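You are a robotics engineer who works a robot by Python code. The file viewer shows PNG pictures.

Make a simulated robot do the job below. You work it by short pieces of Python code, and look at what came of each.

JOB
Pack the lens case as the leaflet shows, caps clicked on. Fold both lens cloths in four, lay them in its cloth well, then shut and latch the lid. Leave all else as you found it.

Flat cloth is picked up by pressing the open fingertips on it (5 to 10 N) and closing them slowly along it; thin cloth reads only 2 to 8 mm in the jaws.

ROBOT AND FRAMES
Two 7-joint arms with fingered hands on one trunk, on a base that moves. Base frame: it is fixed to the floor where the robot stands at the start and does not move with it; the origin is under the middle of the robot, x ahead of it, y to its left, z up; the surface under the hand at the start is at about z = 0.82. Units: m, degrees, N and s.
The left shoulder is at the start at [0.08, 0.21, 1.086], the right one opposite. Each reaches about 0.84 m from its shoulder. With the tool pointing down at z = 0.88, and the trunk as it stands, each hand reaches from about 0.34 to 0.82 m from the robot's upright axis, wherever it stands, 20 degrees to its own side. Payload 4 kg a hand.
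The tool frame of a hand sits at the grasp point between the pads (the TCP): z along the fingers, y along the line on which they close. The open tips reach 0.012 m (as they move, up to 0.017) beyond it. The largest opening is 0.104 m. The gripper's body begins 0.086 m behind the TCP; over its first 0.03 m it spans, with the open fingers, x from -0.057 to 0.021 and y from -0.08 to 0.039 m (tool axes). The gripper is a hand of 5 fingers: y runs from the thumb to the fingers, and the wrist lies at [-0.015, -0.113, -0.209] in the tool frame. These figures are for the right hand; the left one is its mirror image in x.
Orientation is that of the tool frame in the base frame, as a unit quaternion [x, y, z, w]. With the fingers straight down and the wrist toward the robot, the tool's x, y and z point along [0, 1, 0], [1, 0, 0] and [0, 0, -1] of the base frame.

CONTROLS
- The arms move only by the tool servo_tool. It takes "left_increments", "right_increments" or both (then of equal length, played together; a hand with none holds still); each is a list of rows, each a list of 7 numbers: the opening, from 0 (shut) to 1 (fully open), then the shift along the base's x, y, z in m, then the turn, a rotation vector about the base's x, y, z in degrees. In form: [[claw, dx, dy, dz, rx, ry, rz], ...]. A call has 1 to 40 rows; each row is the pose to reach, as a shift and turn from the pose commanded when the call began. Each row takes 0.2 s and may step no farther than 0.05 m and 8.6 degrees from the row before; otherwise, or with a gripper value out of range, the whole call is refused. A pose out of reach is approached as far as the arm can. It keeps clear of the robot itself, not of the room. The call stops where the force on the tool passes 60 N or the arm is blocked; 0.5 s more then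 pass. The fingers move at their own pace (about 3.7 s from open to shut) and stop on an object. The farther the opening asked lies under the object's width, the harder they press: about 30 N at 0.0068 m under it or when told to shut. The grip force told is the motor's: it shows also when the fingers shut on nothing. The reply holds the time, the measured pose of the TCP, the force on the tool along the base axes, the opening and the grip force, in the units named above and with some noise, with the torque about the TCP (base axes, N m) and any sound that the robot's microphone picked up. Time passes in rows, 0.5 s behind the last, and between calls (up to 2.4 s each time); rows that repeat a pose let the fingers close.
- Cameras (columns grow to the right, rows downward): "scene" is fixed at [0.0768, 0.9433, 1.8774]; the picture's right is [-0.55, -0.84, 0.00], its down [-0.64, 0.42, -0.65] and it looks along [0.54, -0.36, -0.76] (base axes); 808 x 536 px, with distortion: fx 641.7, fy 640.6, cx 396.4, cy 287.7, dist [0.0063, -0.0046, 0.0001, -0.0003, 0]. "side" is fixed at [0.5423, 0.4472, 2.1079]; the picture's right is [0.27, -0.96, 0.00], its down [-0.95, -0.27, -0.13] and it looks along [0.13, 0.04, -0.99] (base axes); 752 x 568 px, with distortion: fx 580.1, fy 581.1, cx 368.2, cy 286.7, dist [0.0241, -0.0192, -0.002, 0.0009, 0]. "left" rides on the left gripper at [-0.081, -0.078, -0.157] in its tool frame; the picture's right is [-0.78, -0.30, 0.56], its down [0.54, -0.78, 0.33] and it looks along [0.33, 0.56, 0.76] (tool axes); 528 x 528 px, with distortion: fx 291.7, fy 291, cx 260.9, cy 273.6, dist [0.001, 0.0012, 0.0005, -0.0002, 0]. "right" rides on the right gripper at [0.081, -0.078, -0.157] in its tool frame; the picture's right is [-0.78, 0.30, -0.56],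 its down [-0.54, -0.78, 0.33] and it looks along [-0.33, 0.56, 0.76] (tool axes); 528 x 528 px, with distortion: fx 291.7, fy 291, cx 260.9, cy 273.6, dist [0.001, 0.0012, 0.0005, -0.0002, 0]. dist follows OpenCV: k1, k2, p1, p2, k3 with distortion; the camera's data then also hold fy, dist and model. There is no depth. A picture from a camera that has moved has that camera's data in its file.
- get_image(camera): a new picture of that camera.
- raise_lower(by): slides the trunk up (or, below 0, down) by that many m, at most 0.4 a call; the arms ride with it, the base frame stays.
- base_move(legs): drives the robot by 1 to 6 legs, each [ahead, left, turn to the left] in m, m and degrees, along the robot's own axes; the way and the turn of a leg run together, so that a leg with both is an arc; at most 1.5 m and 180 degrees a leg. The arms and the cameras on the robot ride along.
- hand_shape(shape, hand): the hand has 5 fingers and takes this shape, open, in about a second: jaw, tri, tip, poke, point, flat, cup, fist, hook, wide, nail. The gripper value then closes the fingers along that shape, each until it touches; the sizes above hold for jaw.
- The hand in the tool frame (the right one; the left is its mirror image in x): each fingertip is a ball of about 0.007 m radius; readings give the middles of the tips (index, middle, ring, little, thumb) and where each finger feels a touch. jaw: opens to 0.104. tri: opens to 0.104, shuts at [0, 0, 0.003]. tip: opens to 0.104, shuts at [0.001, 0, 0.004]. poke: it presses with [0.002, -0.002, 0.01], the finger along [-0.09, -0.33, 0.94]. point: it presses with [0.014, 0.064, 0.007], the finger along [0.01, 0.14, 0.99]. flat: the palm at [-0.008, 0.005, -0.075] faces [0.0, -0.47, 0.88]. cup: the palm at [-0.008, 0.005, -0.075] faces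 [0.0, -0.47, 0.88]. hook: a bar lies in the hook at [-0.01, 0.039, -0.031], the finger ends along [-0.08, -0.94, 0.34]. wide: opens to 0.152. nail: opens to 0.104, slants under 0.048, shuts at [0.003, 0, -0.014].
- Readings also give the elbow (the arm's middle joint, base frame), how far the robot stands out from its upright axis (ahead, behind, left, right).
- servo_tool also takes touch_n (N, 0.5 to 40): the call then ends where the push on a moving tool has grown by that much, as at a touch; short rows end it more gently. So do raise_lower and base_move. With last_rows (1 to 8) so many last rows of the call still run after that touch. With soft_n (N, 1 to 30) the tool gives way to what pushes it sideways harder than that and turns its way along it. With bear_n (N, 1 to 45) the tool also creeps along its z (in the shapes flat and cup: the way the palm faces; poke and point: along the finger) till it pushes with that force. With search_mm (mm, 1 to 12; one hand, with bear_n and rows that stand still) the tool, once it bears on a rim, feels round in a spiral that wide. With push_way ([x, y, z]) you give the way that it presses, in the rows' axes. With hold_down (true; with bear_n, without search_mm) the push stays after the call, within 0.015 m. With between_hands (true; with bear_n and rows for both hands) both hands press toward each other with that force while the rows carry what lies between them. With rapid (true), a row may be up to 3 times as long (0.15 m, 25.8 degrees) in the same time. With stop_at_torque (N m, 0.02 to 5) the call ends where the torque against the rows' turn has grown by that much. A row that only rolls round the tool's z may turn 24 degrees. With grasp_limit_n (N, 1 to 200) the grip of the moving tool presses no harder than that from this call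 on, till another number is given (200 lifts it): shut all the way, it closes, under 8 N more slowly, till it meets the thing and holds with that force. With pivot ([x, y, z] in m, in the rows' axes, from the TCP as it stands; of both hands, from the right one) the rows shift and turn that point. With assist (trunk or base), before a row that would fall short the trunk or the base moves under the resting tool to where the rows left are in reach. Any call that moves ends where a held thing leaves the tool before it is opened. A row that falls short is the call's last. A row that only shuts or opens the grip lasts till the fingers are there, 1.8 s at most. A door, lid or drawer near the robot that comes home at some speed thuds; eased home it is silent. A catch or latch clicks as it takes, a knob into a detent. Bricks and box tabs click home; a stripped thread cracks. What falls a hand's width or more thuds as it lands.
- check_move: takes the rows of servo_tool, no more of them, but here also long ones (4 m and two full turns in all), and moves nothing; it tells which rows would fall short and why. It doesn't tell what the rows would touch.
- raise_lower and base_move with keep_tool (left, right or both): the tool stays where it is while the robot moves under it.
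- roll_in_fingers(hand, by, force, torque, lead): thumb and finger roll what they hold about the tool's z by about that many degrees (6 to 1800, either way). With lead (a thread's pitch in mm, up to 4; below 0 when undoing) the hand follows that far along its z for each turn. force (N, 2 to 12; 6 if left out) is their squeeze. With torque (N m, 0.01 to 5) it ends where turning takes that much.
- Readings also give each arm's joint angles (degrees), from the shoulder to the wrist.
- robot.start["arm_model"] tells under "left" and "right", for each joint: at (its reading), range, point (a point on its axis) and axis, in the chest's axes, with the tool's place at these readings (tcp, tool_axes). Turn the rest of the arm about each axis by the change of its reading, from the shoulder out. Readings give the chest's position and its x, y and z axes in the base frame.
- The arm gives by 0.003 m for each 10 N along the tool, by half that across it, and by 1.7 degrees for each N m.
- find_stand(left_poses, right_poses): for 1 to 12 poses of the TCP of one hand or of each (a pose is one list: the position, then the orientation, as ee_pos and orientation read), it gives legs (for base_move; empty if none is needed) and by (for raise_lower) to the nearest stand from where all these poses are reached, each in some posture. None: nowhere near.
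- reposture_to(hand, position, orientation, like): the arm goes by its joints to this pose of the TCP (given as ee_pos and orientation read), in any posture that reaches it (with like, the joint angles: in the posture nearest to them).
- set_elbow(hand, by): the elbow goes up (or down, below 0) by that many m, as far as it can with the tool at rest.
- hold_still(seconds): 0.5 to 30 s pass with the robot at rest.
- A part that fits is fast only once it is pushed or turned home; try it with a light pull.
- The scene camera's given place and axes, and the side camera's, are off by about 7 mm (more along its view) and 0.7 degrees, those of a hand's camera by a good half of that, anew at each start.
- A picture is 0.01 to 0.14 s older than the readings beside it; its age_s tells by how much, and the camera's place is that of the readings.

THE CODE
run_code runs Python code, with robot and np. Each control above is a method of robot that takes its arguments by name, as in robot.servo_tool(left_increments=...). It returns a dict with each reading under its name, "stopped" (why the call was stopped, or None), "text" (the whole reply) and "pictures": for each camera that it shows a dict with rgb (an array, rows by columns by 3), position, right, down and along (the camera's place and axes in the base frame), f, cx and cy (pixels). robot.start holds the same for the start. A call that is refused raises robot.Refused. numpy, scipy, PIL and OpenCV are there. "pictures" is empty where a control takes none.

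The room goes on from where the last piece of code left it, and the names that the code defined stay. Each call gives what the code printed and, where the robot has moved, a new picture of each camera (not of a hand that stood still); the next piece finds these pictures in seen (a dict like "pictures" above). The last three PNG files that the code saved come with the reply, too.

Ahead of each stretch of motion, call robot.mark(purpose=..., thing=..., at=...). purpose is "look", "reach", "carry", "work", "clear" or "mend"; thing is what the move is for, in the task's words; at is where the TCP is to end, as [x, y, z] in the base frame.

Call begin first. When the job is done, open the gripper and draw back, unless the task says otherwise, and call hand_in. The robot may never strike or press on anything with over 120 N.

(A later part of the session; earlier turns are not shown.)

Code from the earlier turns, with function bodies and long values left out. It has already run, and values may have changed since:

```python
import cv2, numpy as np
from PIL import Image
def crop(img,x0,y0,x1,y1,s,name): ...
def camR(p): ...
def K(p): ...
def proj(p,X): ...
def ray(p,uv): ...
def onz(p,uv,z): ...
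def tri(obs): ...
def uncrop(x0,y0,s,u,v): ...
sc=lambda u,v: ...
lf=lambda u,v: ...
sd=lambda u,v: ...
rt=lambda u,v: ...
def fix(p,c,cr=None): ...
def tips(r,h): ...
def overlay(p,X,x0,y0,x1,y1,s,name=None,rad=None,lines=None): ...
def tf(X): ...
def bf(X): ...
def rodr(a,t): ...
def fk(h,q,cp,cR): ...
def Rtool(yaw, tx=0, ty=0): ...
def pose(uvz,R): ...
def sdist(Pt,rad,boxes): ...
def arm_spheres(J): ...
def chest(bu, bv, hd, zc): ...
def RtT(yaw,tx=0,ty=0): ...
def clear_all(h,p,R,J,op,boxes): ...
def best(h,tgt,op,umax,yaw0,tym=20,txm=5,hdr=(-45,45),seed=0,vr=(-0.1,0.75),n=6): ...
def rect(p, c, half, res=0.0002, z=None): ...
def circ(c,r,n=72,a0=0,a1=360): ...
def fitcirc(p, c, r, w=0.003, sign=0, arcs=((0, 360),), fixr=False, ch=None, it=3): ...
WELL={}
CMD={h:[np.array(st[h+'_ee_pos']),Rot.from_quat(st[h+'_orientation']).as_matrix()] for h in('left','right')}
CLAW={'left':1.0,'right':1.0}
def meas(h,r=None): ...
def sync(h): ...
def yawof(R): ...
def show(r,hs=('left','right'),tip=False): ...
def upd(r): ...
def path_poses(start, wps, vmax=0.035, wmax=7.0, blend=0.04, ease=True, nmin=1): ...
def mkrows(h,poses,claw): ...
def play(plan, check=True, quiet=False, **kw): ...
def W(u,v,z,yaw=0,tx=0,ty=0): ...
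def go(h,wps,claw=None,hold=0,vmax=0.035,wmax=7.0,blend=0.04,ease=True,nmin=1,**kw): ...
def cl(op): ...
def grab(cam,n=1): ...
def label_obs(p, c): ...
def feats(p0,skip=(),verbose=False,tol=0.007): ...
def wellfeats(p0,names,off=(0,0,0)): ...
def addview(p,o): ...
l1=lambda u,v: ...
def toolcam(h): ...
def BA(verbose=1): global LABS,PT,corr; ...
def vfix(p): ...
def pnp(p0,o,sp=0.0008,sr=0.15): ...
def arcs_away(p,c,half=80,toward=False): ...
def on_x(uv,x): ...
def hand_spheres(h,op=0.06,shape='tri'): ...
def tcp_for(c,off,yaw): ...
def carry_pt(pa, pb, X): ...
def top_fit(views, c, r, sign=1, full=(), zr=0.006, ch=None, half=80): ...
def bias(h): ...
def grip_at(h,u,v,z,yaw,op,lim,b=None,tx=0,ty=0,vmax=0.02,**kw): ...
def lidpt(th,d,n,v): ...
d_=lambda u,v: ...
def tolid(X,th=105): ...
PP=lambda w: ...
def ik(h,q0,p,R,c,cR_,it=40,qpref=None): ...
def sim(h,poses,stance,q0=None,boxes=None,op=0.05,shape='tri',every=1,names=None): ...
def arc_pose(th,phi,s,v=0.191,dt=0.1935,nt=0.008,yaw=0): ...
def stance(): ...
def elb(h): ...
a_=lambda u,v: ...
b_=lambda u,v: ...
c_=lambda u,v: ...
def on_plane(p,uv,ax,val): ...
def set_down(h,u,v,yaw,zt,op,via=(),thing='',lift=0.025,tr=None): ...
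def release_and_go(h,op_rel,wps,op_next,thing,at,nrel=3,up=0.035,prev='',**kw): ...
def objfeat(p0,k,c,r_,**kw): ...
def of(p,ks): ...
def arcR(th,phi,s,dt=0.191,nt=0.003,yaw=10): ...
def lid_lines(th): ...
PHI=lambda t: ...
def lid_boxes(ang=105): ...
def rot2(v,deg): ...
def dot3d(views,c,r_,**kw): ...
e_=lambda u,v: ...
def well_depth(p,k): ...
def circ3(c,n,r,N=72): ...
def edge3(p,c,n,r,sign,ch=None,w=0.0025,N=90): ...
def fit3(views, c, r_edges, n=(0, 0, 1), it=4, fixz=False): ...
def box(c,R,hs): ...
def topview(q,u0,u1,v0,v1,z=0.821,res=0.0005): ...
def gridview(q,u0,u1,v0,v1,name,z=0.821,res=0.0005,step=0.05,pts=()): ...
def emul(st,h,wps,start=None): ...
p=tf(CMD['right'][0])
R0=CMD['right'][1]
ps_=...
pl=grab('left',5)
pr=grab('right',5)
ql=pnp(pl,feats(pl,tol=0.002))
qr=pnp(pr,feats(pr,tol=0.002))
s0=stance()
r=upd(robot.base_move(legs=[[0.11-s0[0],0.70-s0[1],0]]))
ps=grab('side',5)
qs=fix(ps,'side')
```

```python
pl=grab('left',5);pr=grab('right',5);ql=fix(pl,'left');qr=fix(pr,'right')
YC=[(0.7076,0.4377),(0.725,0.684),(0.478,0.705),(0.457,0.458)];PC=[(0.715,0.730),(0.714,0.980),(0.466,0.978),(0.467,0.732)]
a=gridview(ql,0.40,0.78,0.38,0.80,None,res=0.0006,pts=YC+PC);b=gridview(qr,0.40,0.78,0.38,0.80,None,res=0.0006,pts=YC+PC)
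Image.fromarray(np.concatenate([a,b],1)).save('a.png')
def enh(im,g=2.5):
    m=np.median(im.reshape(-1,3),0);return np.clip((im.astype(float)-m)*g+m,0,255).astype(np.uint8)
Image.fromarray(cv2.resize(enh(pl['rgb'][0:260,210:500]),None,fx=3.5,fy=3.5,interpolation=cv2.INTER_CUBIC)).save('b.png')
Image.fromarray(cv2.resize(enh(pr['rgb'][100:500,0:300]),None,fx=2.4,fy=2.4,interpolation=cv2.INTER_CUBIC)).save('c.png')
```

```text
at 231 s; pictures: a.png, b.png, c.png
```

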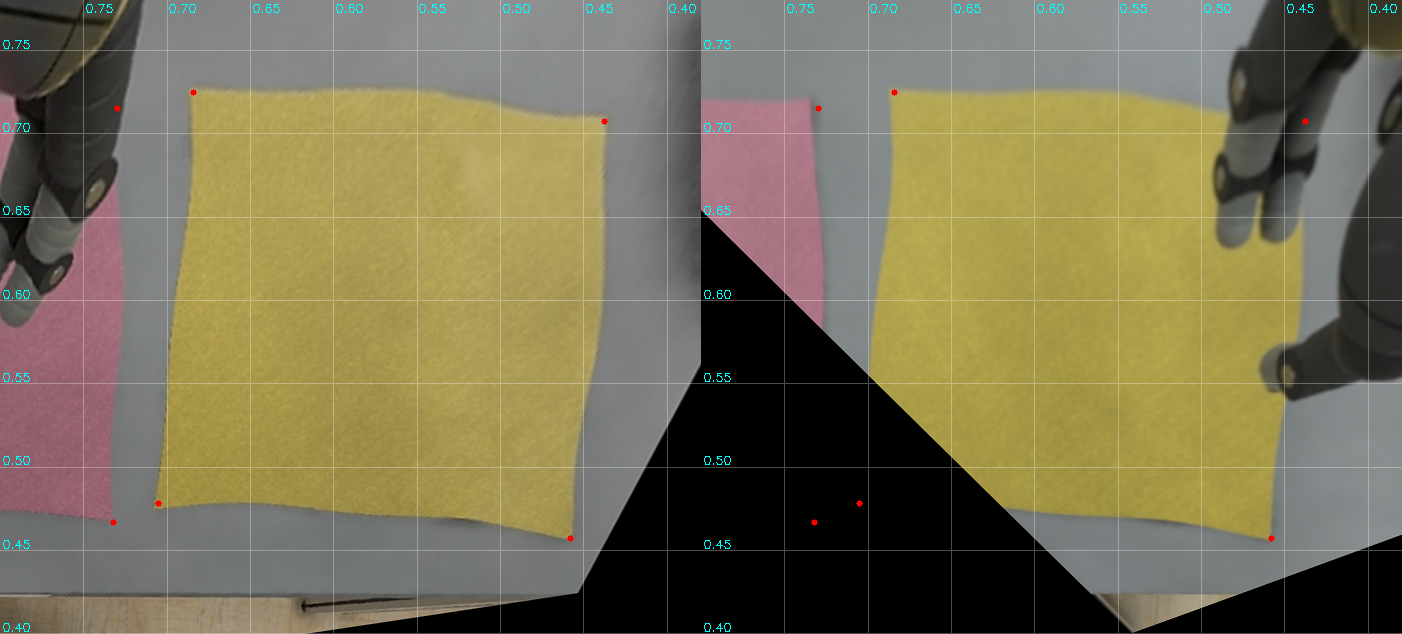

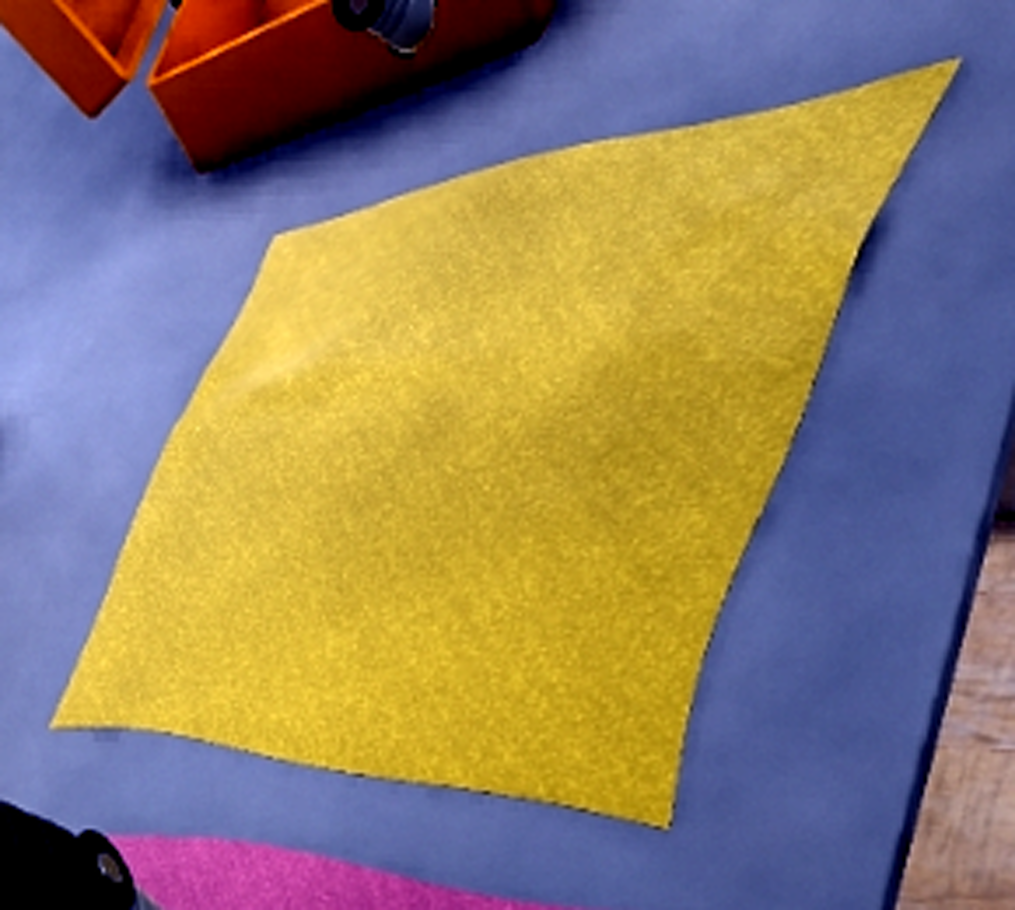

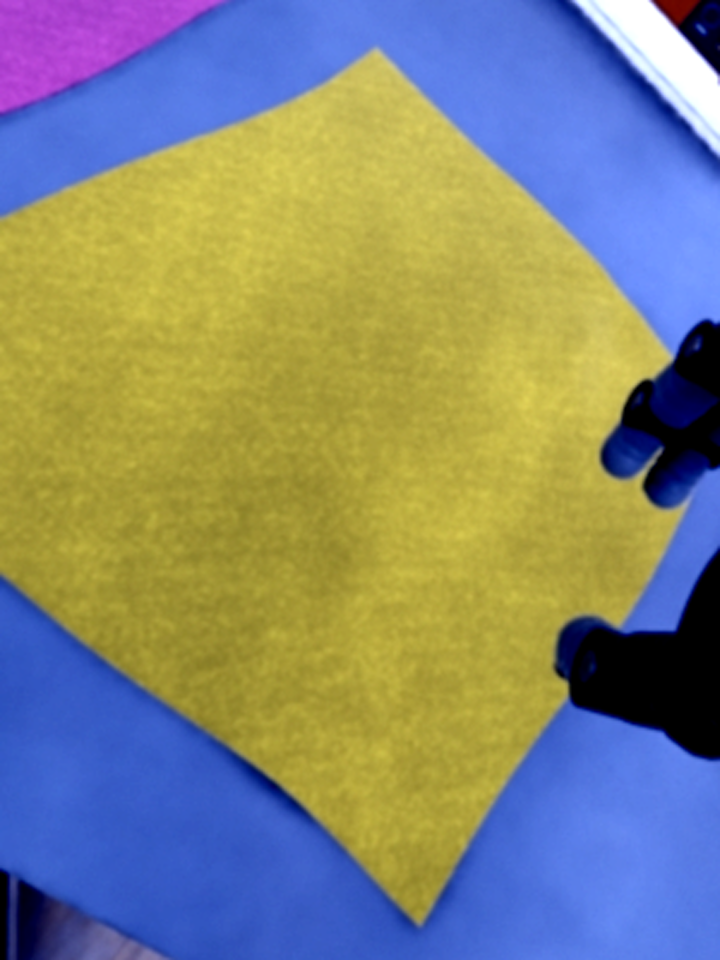

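```python
YR=np.array([0.679,0.460]);YL=np.array([0.695,0.662]);op0=0.032
pr_=path_poses(CMD['right'],[W(YR[0]-0.01,YR[1],0.875,16),W(YR[0],YR[1],0.837,16)],blend=0.02)
pl_=path_poses(CMD['left'],[W(YL[0]-0.01,YL[1]+0.01,0.875,-24),W(YL[0],YL[1],0.837,-24)],blend=0.02)
def camsep(pl_,pr_):
    return min(np.linalg.norm((a[0]+a[1]@np.array([-0.086,-0.086,-0.168]))-(b[0]+b[1]@np.array([0.086,-0.086,-0.168]))) for a,b in [(pl_[min(i,len(pl_)-1)],pr_[min(i,len(pr_)-1)]) for i in range(max(len(pl_),len(pr_)))])
print(camsep(pl_,pr_))
robot.mark(purpose='reach',thing='yellow lens cloth',at=list(bf([YR[0],YR[1],0.837])))
r=play({'left':(pl_+[pl_[-1]],cl(op0)),'right':(pr_,cl(op0))},grasp_limit_n=200)
for h in('left','right'): print(h,np.round(tf(tips(r,h))[[0,1,4]],4).tolist())
```

```text
0.09984189340053087
t 233.8 stopped: None
  left uvz [0.6944 0.6627 0.8369] cmd [0.695 0.662 0.837] yaw -24.2 z [-0.    -0.004 -1.   ] F [-1.4  0.8  0.6] T [-0.03, -0.13, 0.04] open 0.0323 grip 0.0 q [8.6, 49.8, -64.3, 68.2, 27.0, -60.1, 28.4]
  right uvz [0.6783 0.4609 0.8375] cmd [0.679 0.46  0.837] yaw 15.9 z [ 0.001  0.004 -1.   ] F [1.5 0.9 0.1] T [-0.21, 0.19, 0.09] open 0.0327 grip 0.1 q [31.9, 28.3, -30.7, 82.9, 25.0, -71.4, -16.2]
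  | left joints allow a turn about the tool's z of: [80.0, -90.0]
  | right joints allow a turn about the tool's z of: [160.0, -100.0]
left [[0.712, 0.6453, 0.8329], [0.7196, 0.6613, 0.8333], [0.6718, 0.6725, 0.834]]
right [[0.6983, 0.4768, 0.8338], [0.7032, 0.4581, 0.834], [0.6552, 0.4544, 0.8338]]
at 234 s; pictures: scene, right, left, side
```

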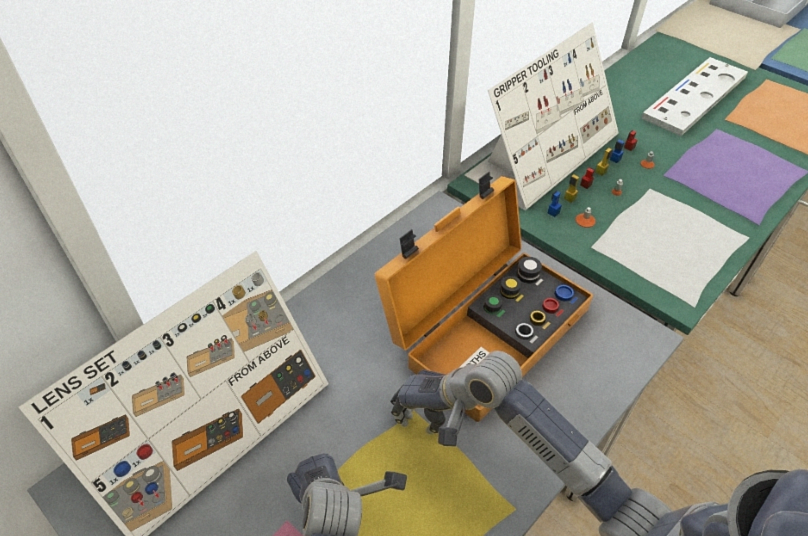

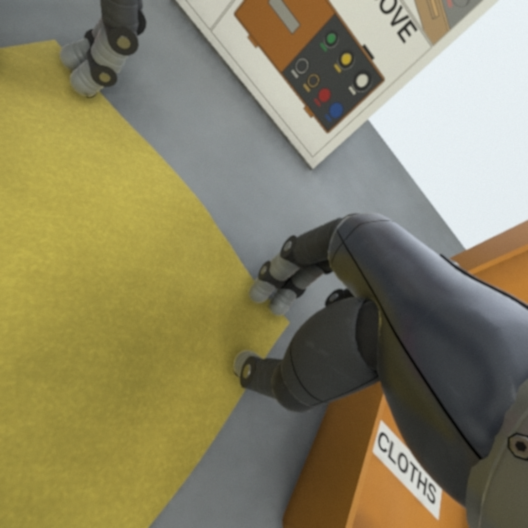

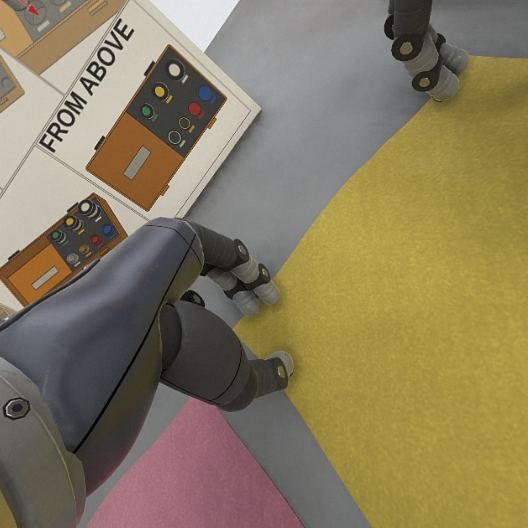

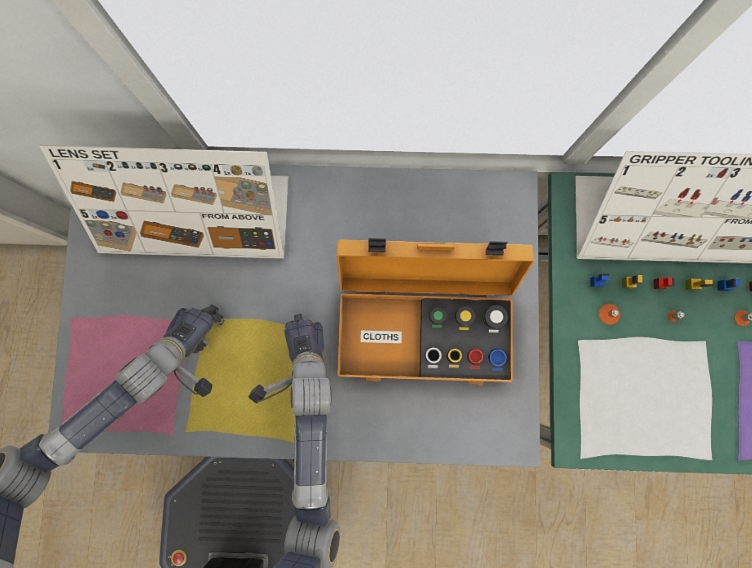

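```python
robot.mark(purpose='work',thing='yellow lens cloth',at=list(bf([YR[0],YR[1],0.83])))
zs=[0.833,0.831,0.831,0.831,0.831]
r=play({'left':([W(YL[0],YL[1],z,-24) for z in zs],cl(op0)),'right':([W(YR[0],YR[1],z,16) for z in zs],cl(op0))},bear_n=7)
def tch(r): 
    for l in r['text'].split('\n'):
        if '_touch' in l: print(l)
tch(r)
for h in('left','right'): print(h,np.round(tf(tips(r,h))[[0,1,4]],4).tolist())
```

```text
t 235.3 stopped: None
  left uvz [0.6949 0.6633 0.8328] cmd [0.6949 0.6633 0.8328] yaw -24.2 z [ 0.001 -0.006 -1.   ] F [-2.4  1.3  8.7] T [0.09, -0.21, 0.18] open 0.0315 grip 0.0 q [8.3, 49.5, -64.1, 67.0, 27.0, -59.2, 28.0]
  right uvz [0.6786 0.4608 0.8328] cmd [0.6786 0.4608 0.8328] yaw 15.9 z [ 0.003  0.003 -1.   ] F [-0.1  0.3  7.6] T [-0.1, 0.2, 0.07] open 0.03 grip 0.0 q [31.7, 28.2, -30.6, 81.7, 24.9, -70.2, -16.6]
  | left_mean force: [-2.7, 0.93, 8.99]
  | right_mean force: [-0.15, 0.28, 8.57]
  | left joints allow a turn about the tool's z of: [80.0, -90.0]
  | right joints allow a turn about the tool's z of: [160.0, -100.0]
left [[0.7124, 0.6459, 0.8288], [0.7201, 0.6619, 0.8292], [0.6723, 0.6731, 0.8298]]
right [[0.6978, 0.4747, 0.8288], [0.7035, 0.458, 0.8294], [0.6555, 0.4543, 0.8291]]
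at 235 s; pictures: scene, right, left, side
```

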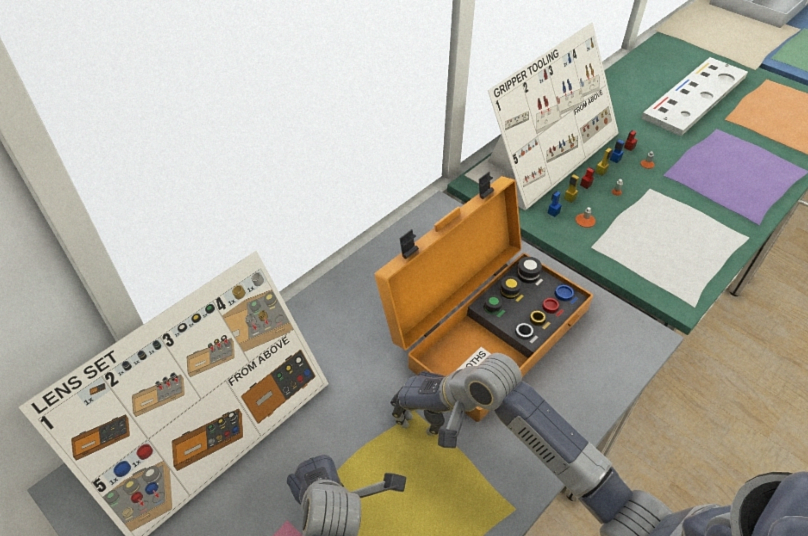

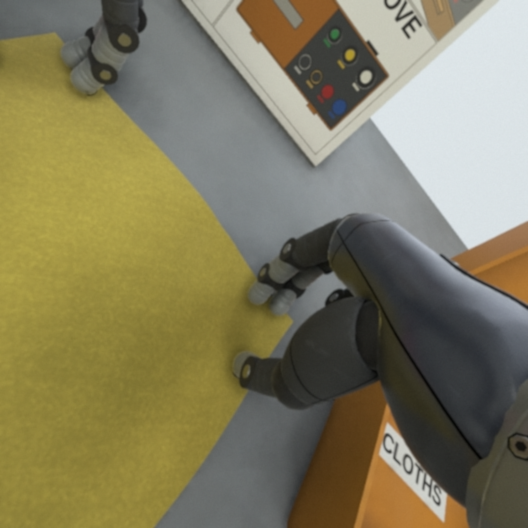

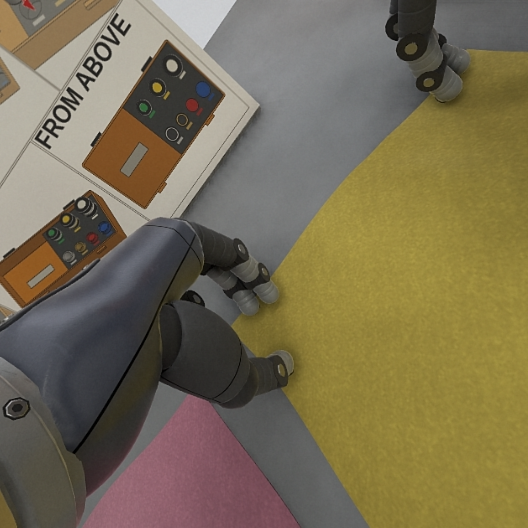

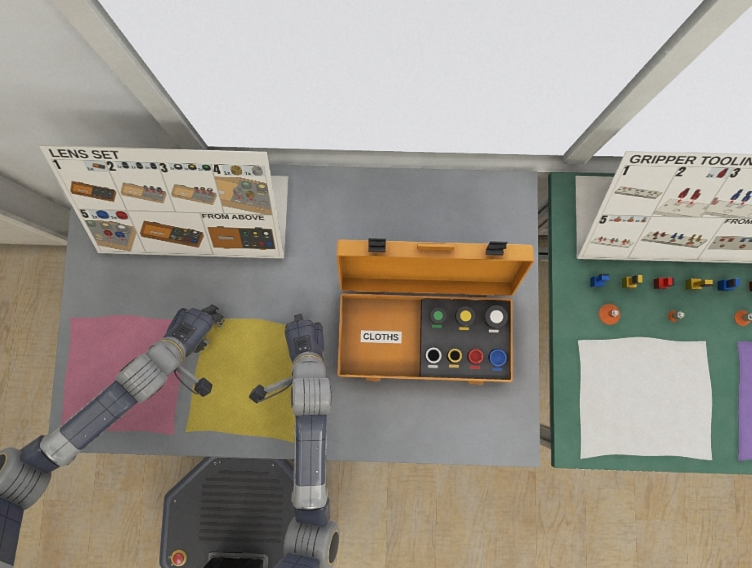

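```python
def pinch_rows(op0,d,n=8,hold=2):
    out=[]
    for i in range(1,n+1):
        f=i/n;out.append([cl(op0*(1-f))]+[float(x) for x in bf(np.array(d)*f)]+[0,0,0])
    return out+[out[-1]]*hold
r=upd(robot.servo_tool(left_increments=pinch_rows(op0,[-0.011,-0.004,0]),right_increments=pinch_rows(op0,[-0.012,0.004,0]),bear_n=7))
for h in('left','right'): sync(h);CLAW[h]=0
show(r);tch(r)
for h in('left','right'): print(h,np.round(tf(tips(r,h))[[0,1,4]],4).tolist())
pl=grab('left',3);pr=grab('right',3)
crop(pl['rgb'],180,230,380,430,4,'a.png');crop(pr['rgb'],150,230,350,430,4,'c.png')
```

```text
t 237.5 stopped: stopped in row 9 (left hand): the held thing left the tool; the commanded pose is now the measured one
  left uvz [0.6864 0.6602 0.8327] cmd [0.6864 0.6602 0.8327] yaw -24.0 z [ 0.011 -0.008 -1.   ] F [-1.  -0.5  4.4] T [-0.06, -0.39, 0.03] open 0.0 grip 0.1 q [8.8, 48.1, -64.5, 69.6, 24.8, -60.1, 29.7]
  right uvz [0.6701 0.4644 0.8327] cmd [0.6701 0.4644 0.8327] yaw 15.7 z [ 0.015  0.007 -1.   ] F [-0.5  1.9  3.1] T [-0.05, -0.19, -0.13] open 0.0042 grip 30.0 q [32.4, 25.8, -30.6, 84.7, 24.2, -70.3, -16.6]
  | left joints allow a turn about the tool's z of: [90.0, -100.0]
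  | right joints allow a turn about the tool's z of: [170.0, -110.0]
  | stopped in row 9 (left hand): the held thing left the tool; the commanded pose is now the measured one
left [[0.6886, 0.6489, 0.8293], [0.6943, 0.666, 0.8293], [0.6824, 0.6612, 0.8291]]
right [[0.6787, 0.4728, 0.8278], [0.6777, 0.46, 0.8326], [0.6691, 0.4704, 0.8335]]
at 238 s; pictures: scene, right, left, side, a.png, c.png
```

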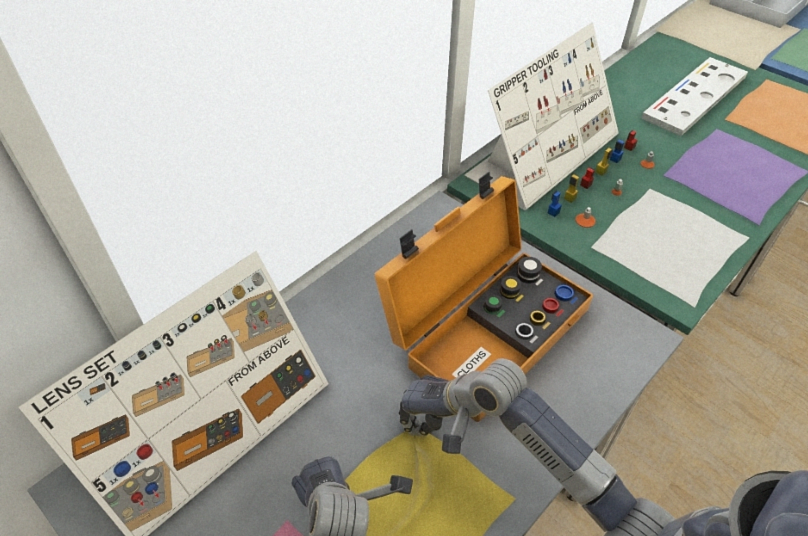

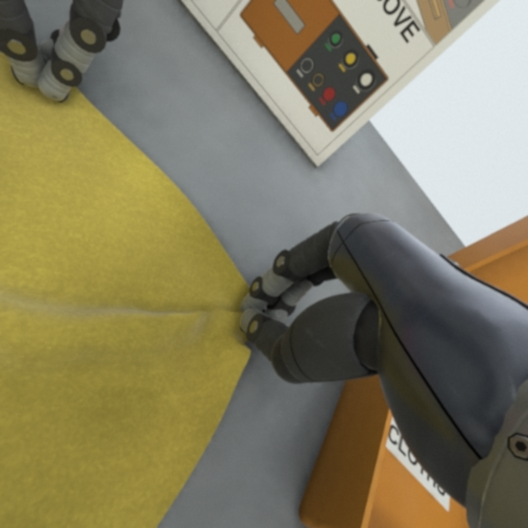

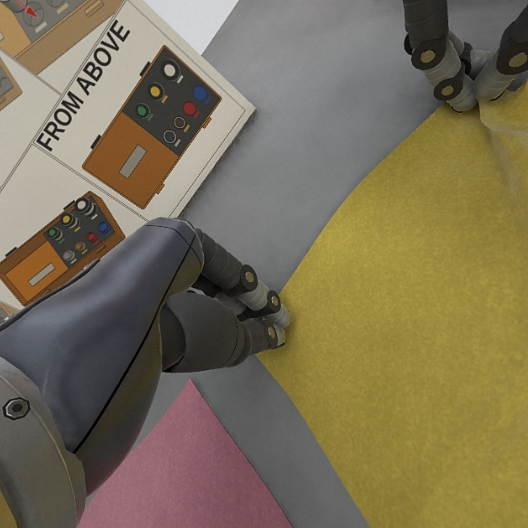

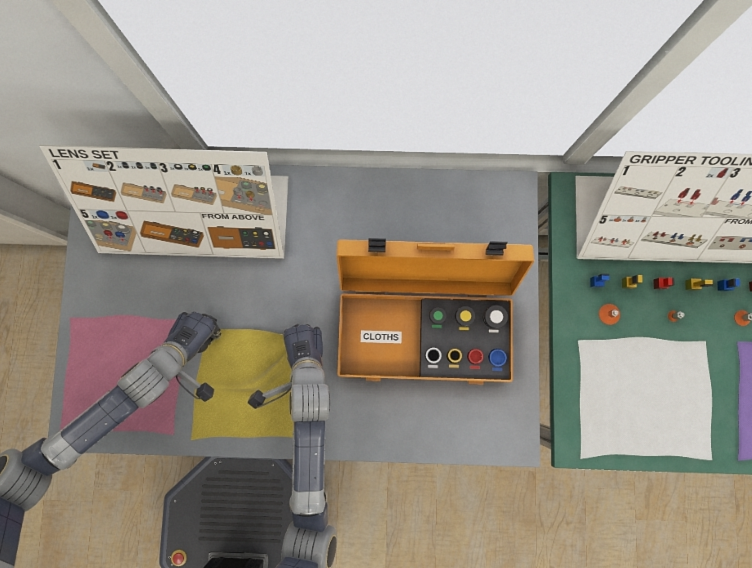

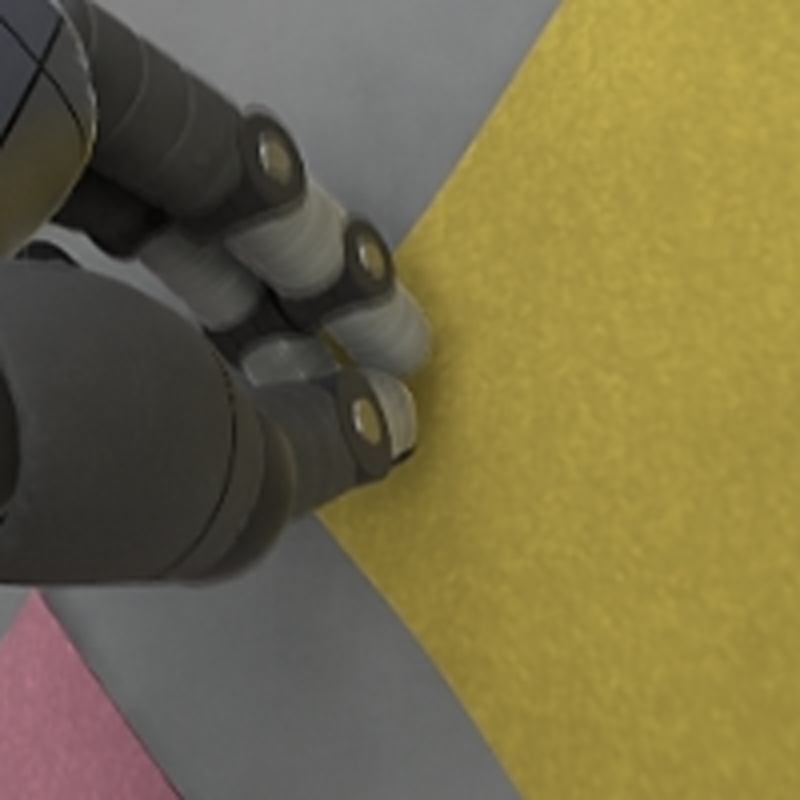

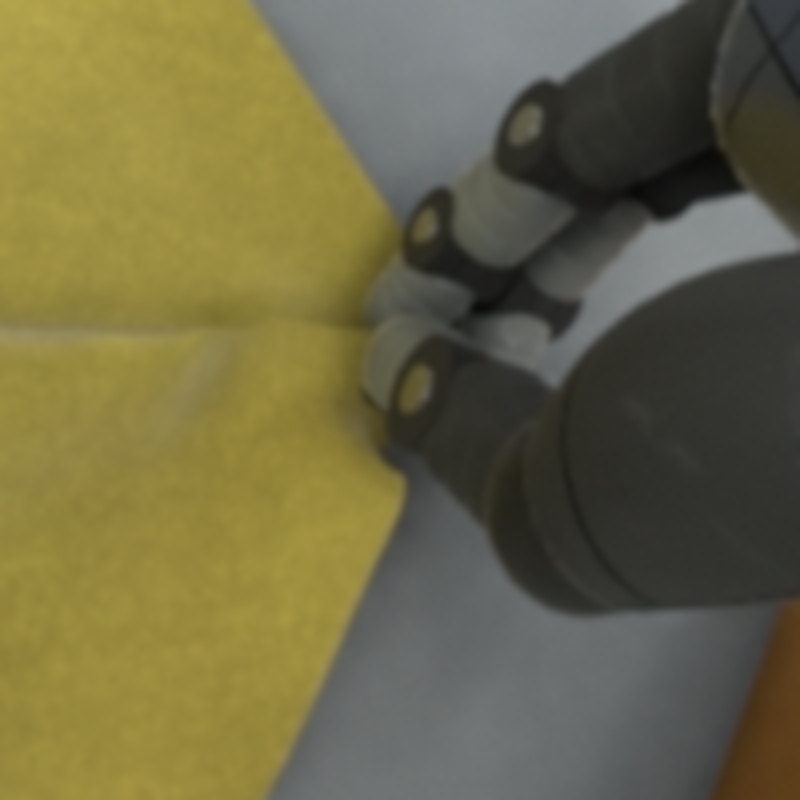

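```python
pl=grab('left',5);pr=grab('right',5);ps=grab('side',5);pc=grab('scene',6)
ql=fix(pl,'left');qr=fix(pr,'right');qs=fix(ps,'side');qc=fix(pc,'scene')
a=gridview(qs,0.42,0.76,0.39,0.75,None,res=0.0006,pts=YC);b=gridview(qc,0.42,0.76,0.39,0.75,None,res=0.0006,pts=YC)
Image.fromarray(np.concatenate([a,b],1)).save('a.png')
crop(pl['rgb'],390,30,528,210,5,'b.png');crop(pr['rgb'],0,10,140,150,6,'c.png')
print(r['left_fingertips'],r['right_fingertips'])
```

```text
[[-0.0094, 0.0066, 0.0035], [0.0086, 0.0048, 0.0034], [0.0246, -0.0067, -0.0551], [0.0359, -0.0087, -0.0626], [-0.0007, -0.0041, 0.0035]] [[0.0057, 0.0105, 0.0051], [-0.0063, 0.0062, 0.0002], [-0.0256, -0.0043, -0.0659], [-0.0371, -0.0055, -0.0705], [0.006, 0.0007, -0.0008]]
at 240 s; pictures: a.png, b.png, c.png
```

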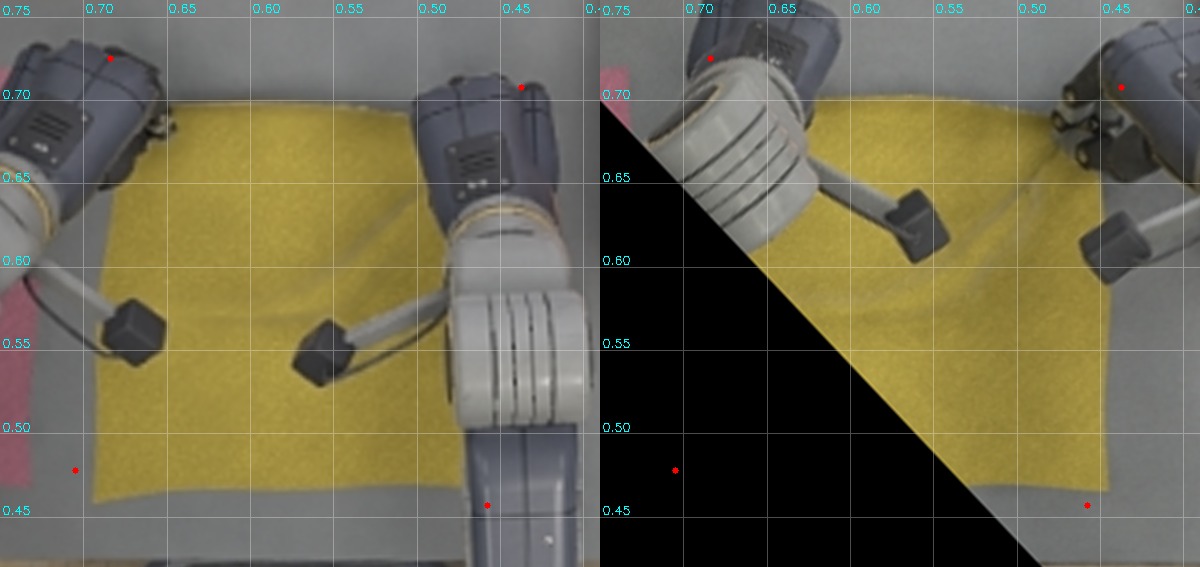

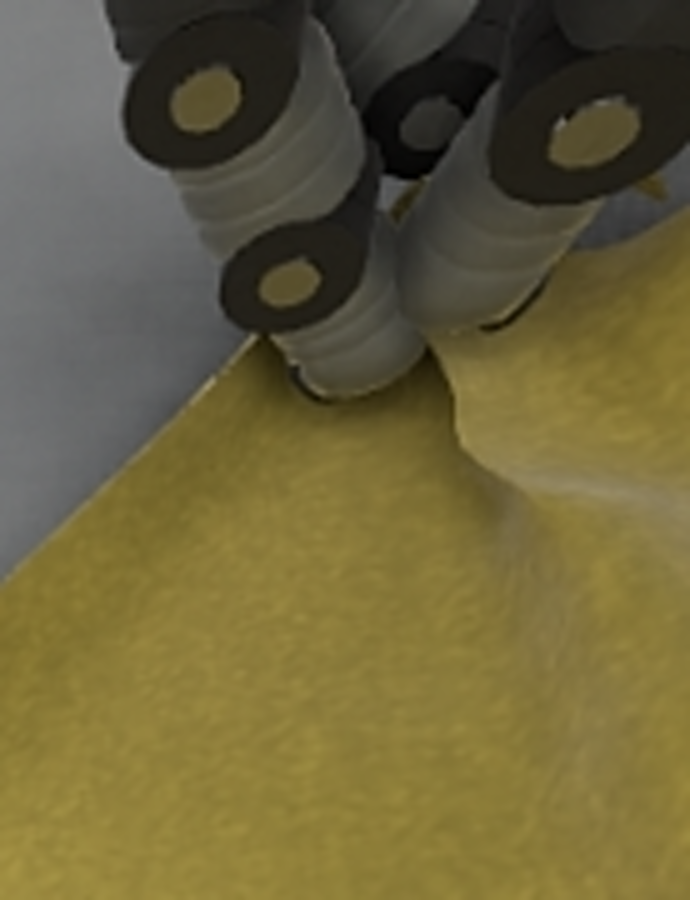

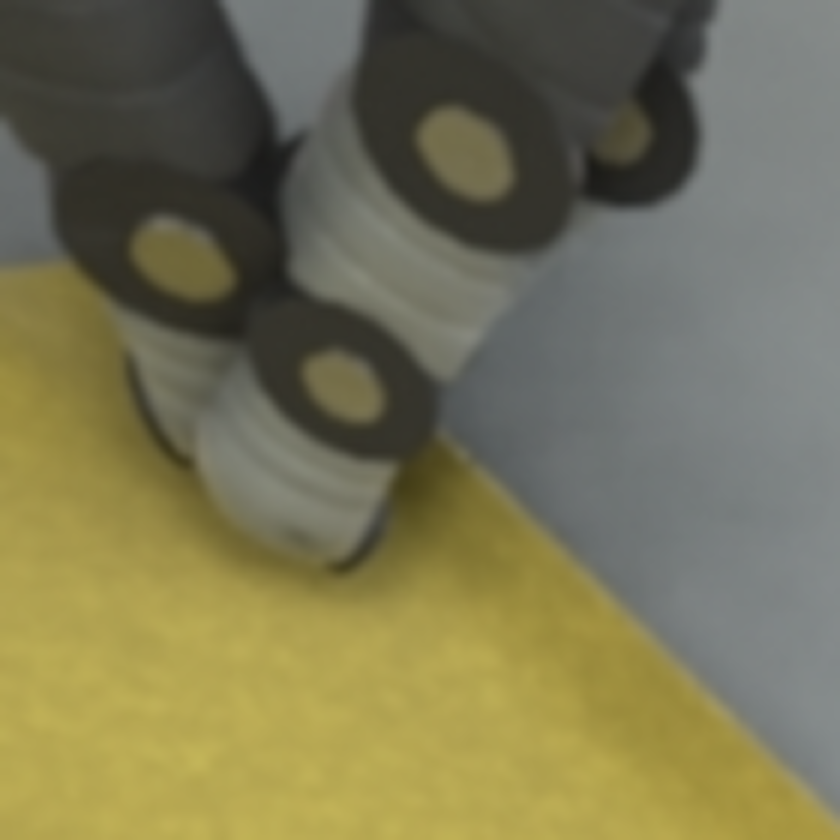

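```python
robot.mark(purpose='mend',thing='yellow lens cloth',at=list(bf([0.655,0.662,0.842])))
pR=tf(CMD['right'][0]);pL=tf(CMD['left'][0])
for h in('left','right'): CMD[h][0]=CMD[h][0]-[0,0,0.0008]
CMD['left'][0]=CMD['left'][0]+[0,0,0.0008]
op1=0.060
pl_=[W(pL[0],pL[1],0.838,-24),W(pL[0]-0.005,pL[1],0.843,-24)]+path_poses(W(pL[0]-0.005,pL[1],0.843,-24),[W(0.654,0.652,0.843,-20,-0.8)],vmax=0.008)
pr_=[W(pR[0],pR[1],z,16) for z in (0.836,0.842,0.849,0.855)]
r=play({'left':(pl_+[pl_[-1]]*3,[0]+[cl(op1)]*(len(pl_)+2)),'right':(pr_,0)})
for h in('left','right'): print(h,np.round(tf(tips(r,h))[[0,1,4]],4).tolist())
tch(r)
pl=grab('left',3);pr=grab('right',3)
crop(pl['rgb'],350,0,528,210,4,'a.png');crop(pr['rgb'],150,230,350,430,4,'c.png')
```

```text
t 242.4 stopped: None
  left uvz [0.6541 0.6514 0.8405] cmd [0.654 0.652 0.843] yaw -20.0 z [ 0.007 -0.001 -1.   ] F [-1.4 -0.2  0.5] T [0.25, -0.11, 0.0] open 0.0585 grip 0.1 q [8.5, 45.0, -65.3, 77.4, 17.8, -67.3, 38.3]
  right uvz [0.6698 0.4638 0.8532] cmd [0.6701 0.4644 0.855 ] yaw 15.8 z [-0.003 -0.003 -1.   ] F [-0.2  1.1 -2. ] T [0.0, -0.29, -0.07] open 0.0 grip 2.9 q [31.8, 28.1, -30.4, 86.6, 23.9, -74.9, -14.7]
  | left_mean force: [-1.41, -0.44, 0.46]
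  | right_mean force: [-0.49, 1.07, -2.01]
  | left joints allow a turn about the tool's z of: [110.0, -100.0]
  | right joints allow a turn about the tool's z of: [170.0, -120.0]
left [[0.6858, 0.631, 0.8374], [0.6914, 0.6469, 0.8366], [0.6185, 0.664, 0.8371]]
right [[0.6689, 0.475, 0.8523], [0.6725, 0.4541, 0.8538], [0.68, 0.4679, 0.8541]]
at 243 s; pictures: scene, right, left, side, a.png, c.png
```

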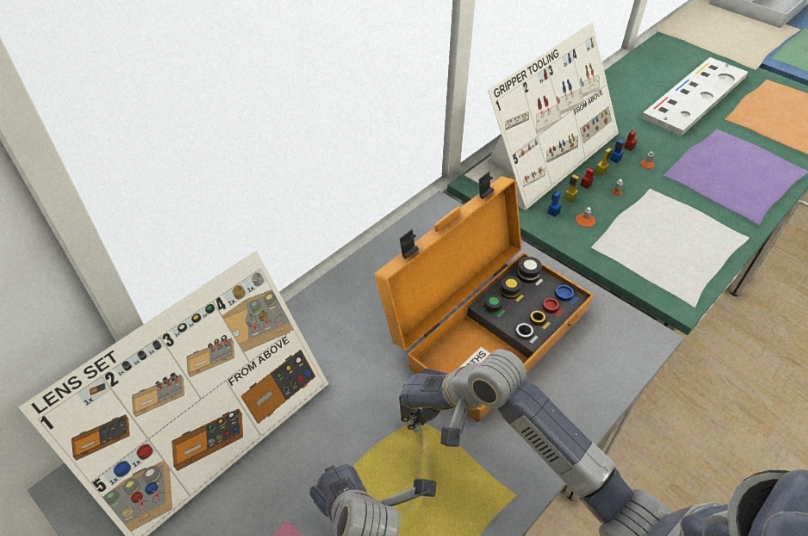

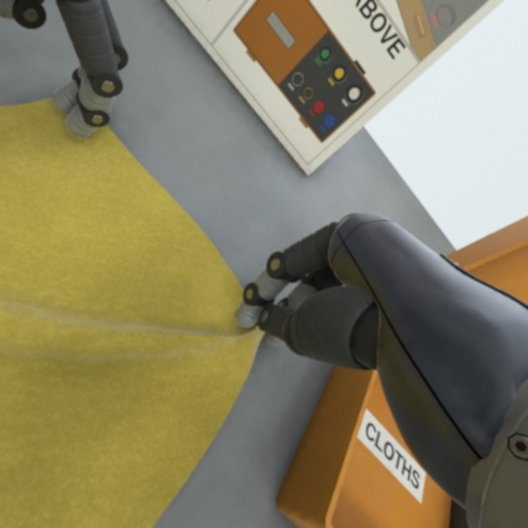

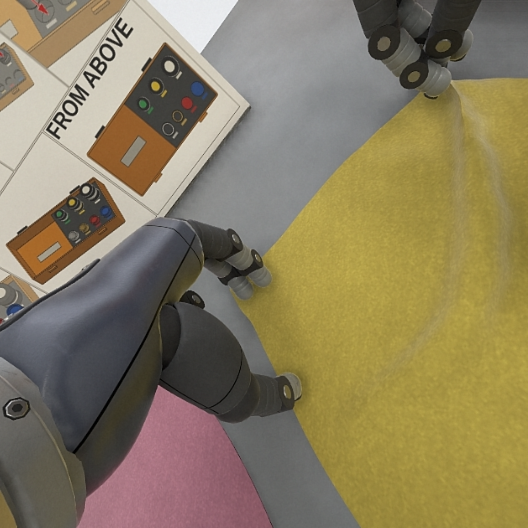

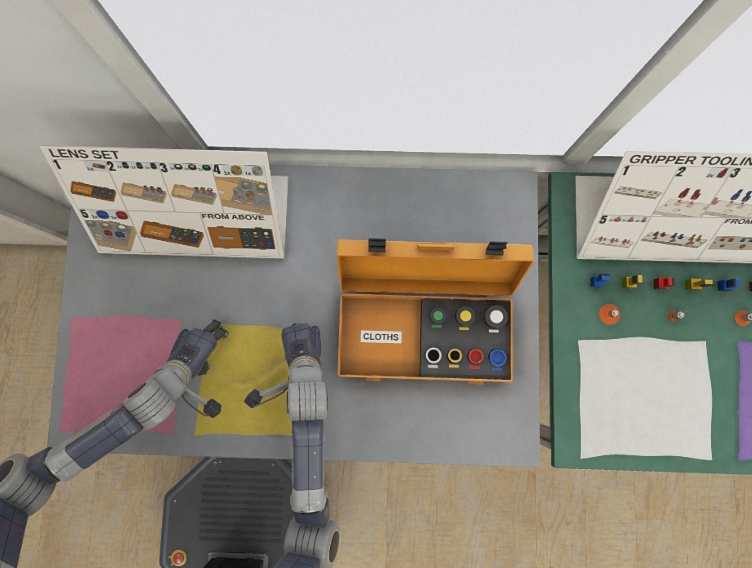

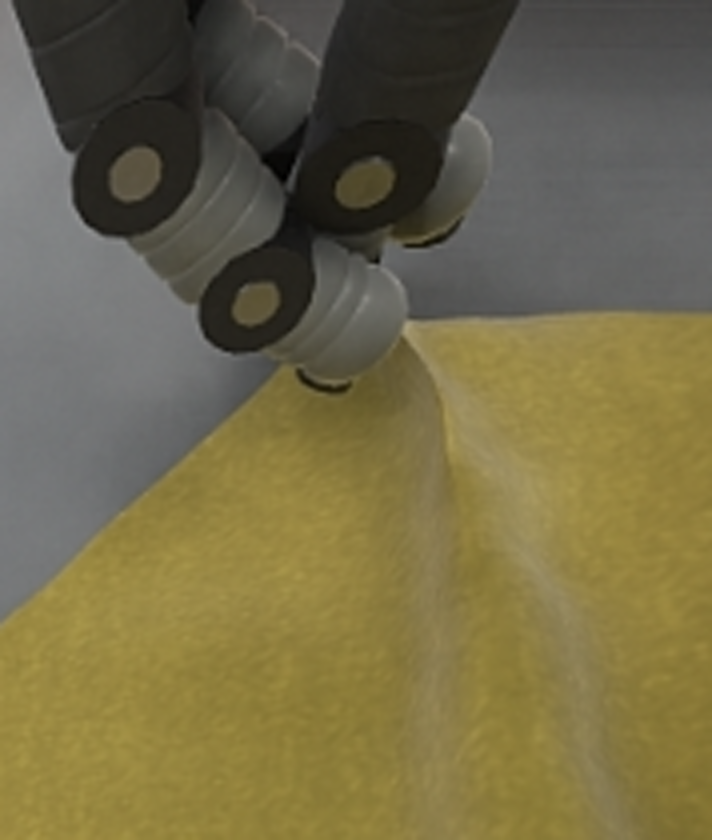

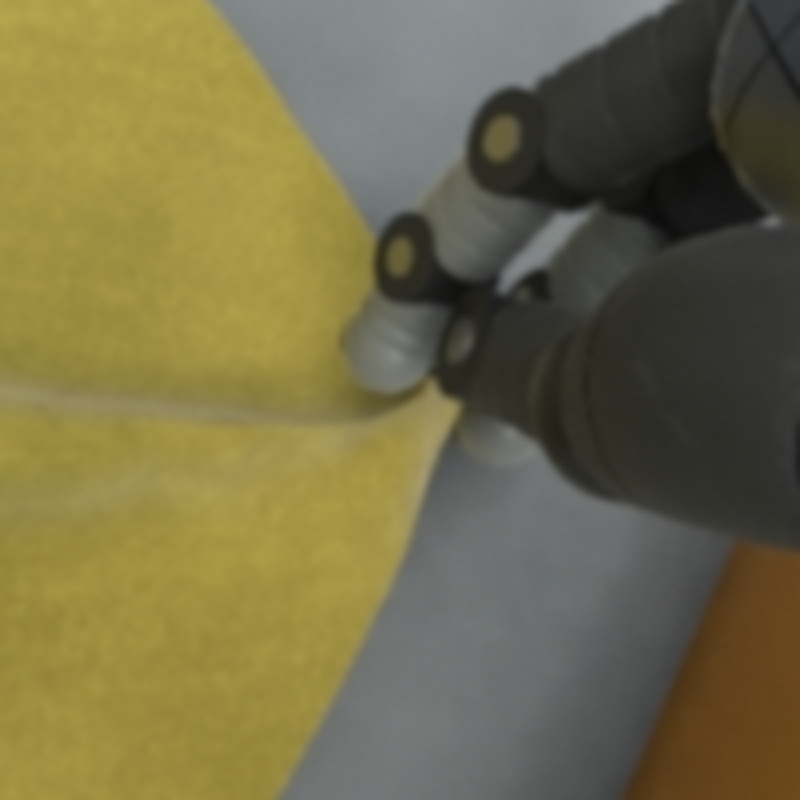

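```python
pl=grab('left',5);pr=grab('right',5);ps=grab('side',5);pc=grab('scene',8)
ql=fix(pl,'left');qr=fix(pr,'right');qs=fix(ps,'side');qc=fix(pc,'scene')
X,e=tri([(ql,np.array([451.0,81.0])),(qr,np.array([260.5,326.]))]);print(tf(X),e)
overlay(qc,tips(r,'right')[[0,1,4]],370,380,500,500,7,'a.png',rad=0.007)
overlay(ql,tips(r,'right')[[0,1,4]],390,20,500,130,8,'b.png',rad=0.007)
a=gridview(qs,0.42,0.76,0.39,0.75,None,res=0.0006,pts=YC);b=gridview(qc,0.42,0.76,0.39,0.75,None,res=0.0006,pts=YC)
Image.fromarray(np.concatenate([a,b],1)).save('c.png')
```

```text
[0.6746 0.4582 0.8373] [array([-5.3, -1.9]), array([-2.8,  4. ])]
at 243 s; pictures: a.png, b.png, c.png
```

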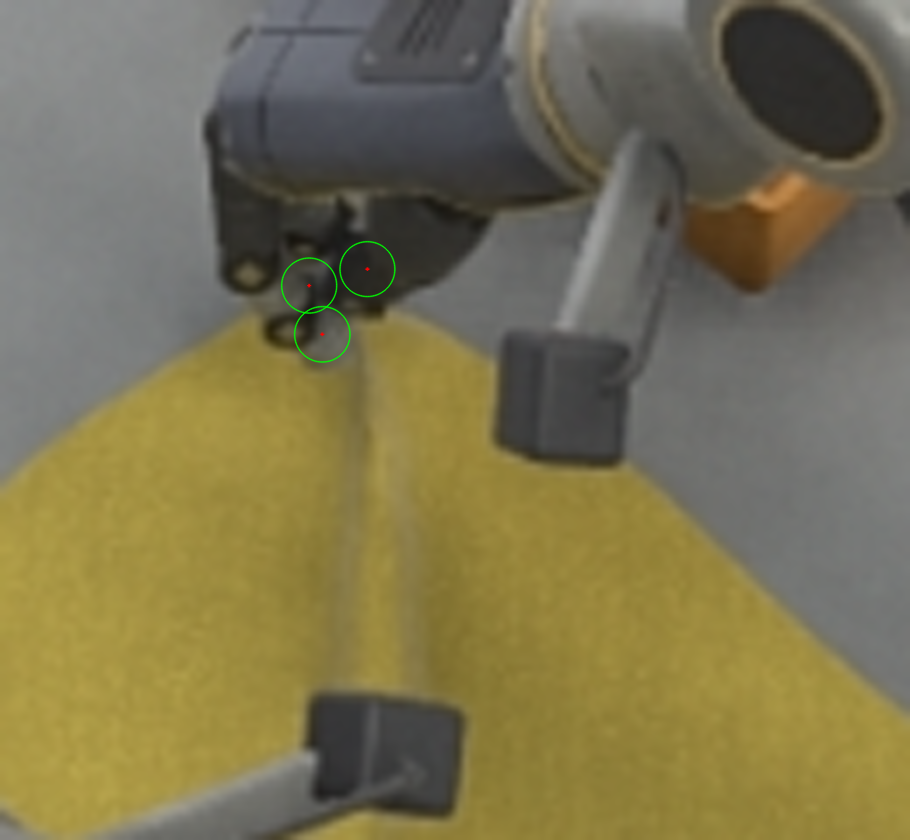

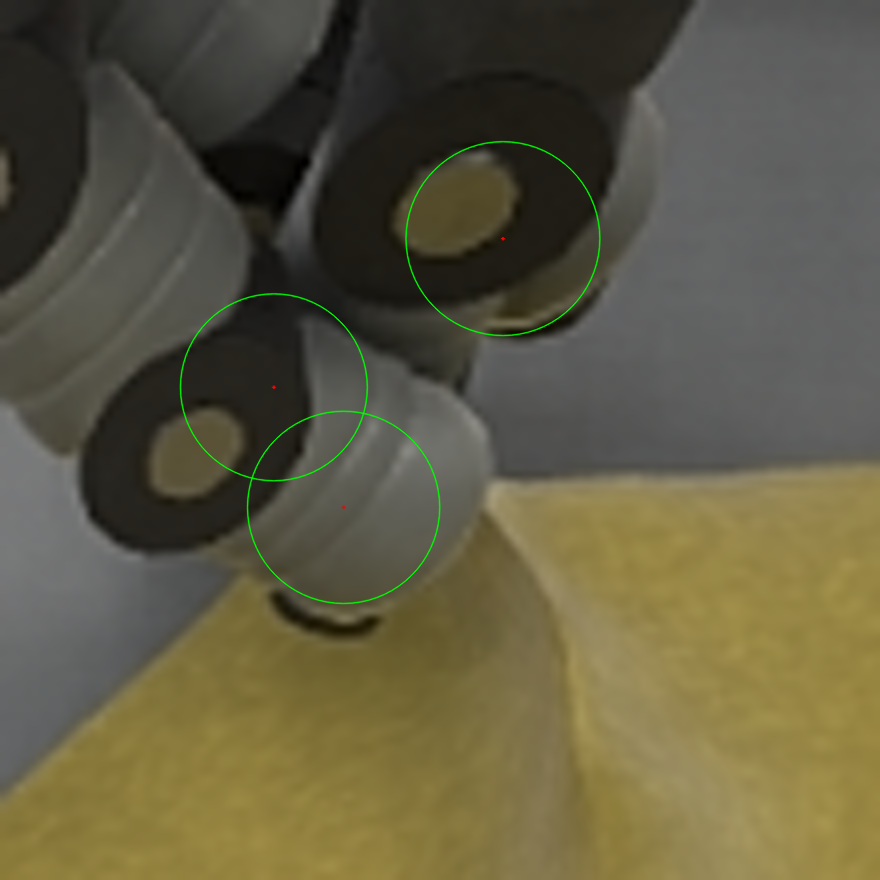

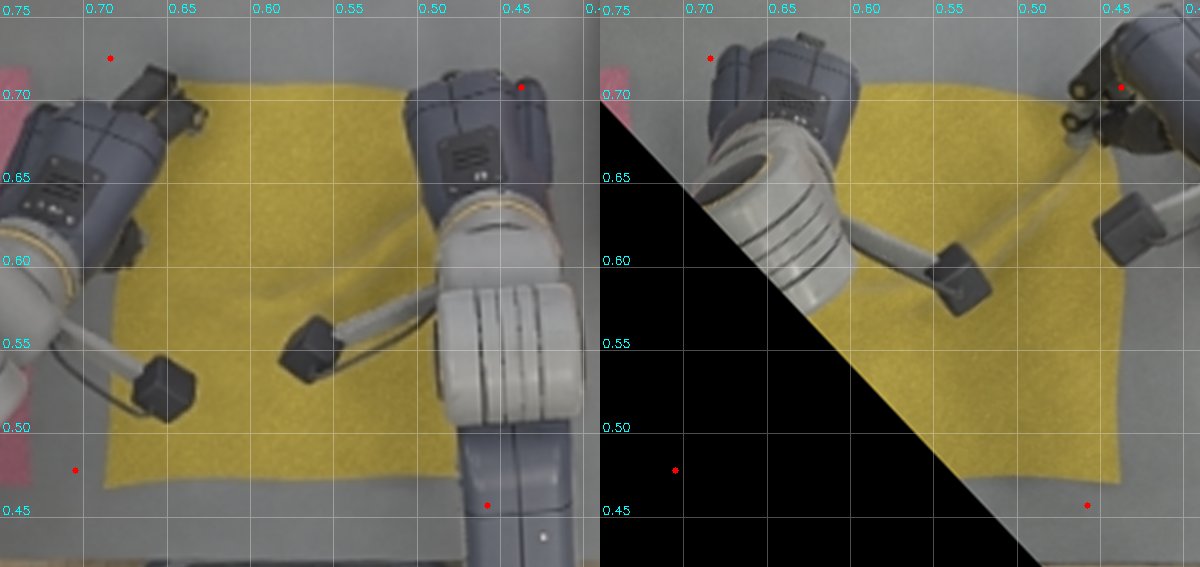

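```python
T_=tf(tips(r,'left'))[[0,1,4]]
a=gridview(ql,0.58,0.76,0.58,0.74,None,res=0.0003,step=0.02,pts=T_,z=0.8215);b=gridview(qr,0.58,0.76,0.58,0.74,None,res=0.0003,step=0.02,pts=T_,z=0.8215)
Image.fromarray(np.concatenate([a,b],1)).save('a.png')
```

```text
at 243 s; pictures: a.png
```

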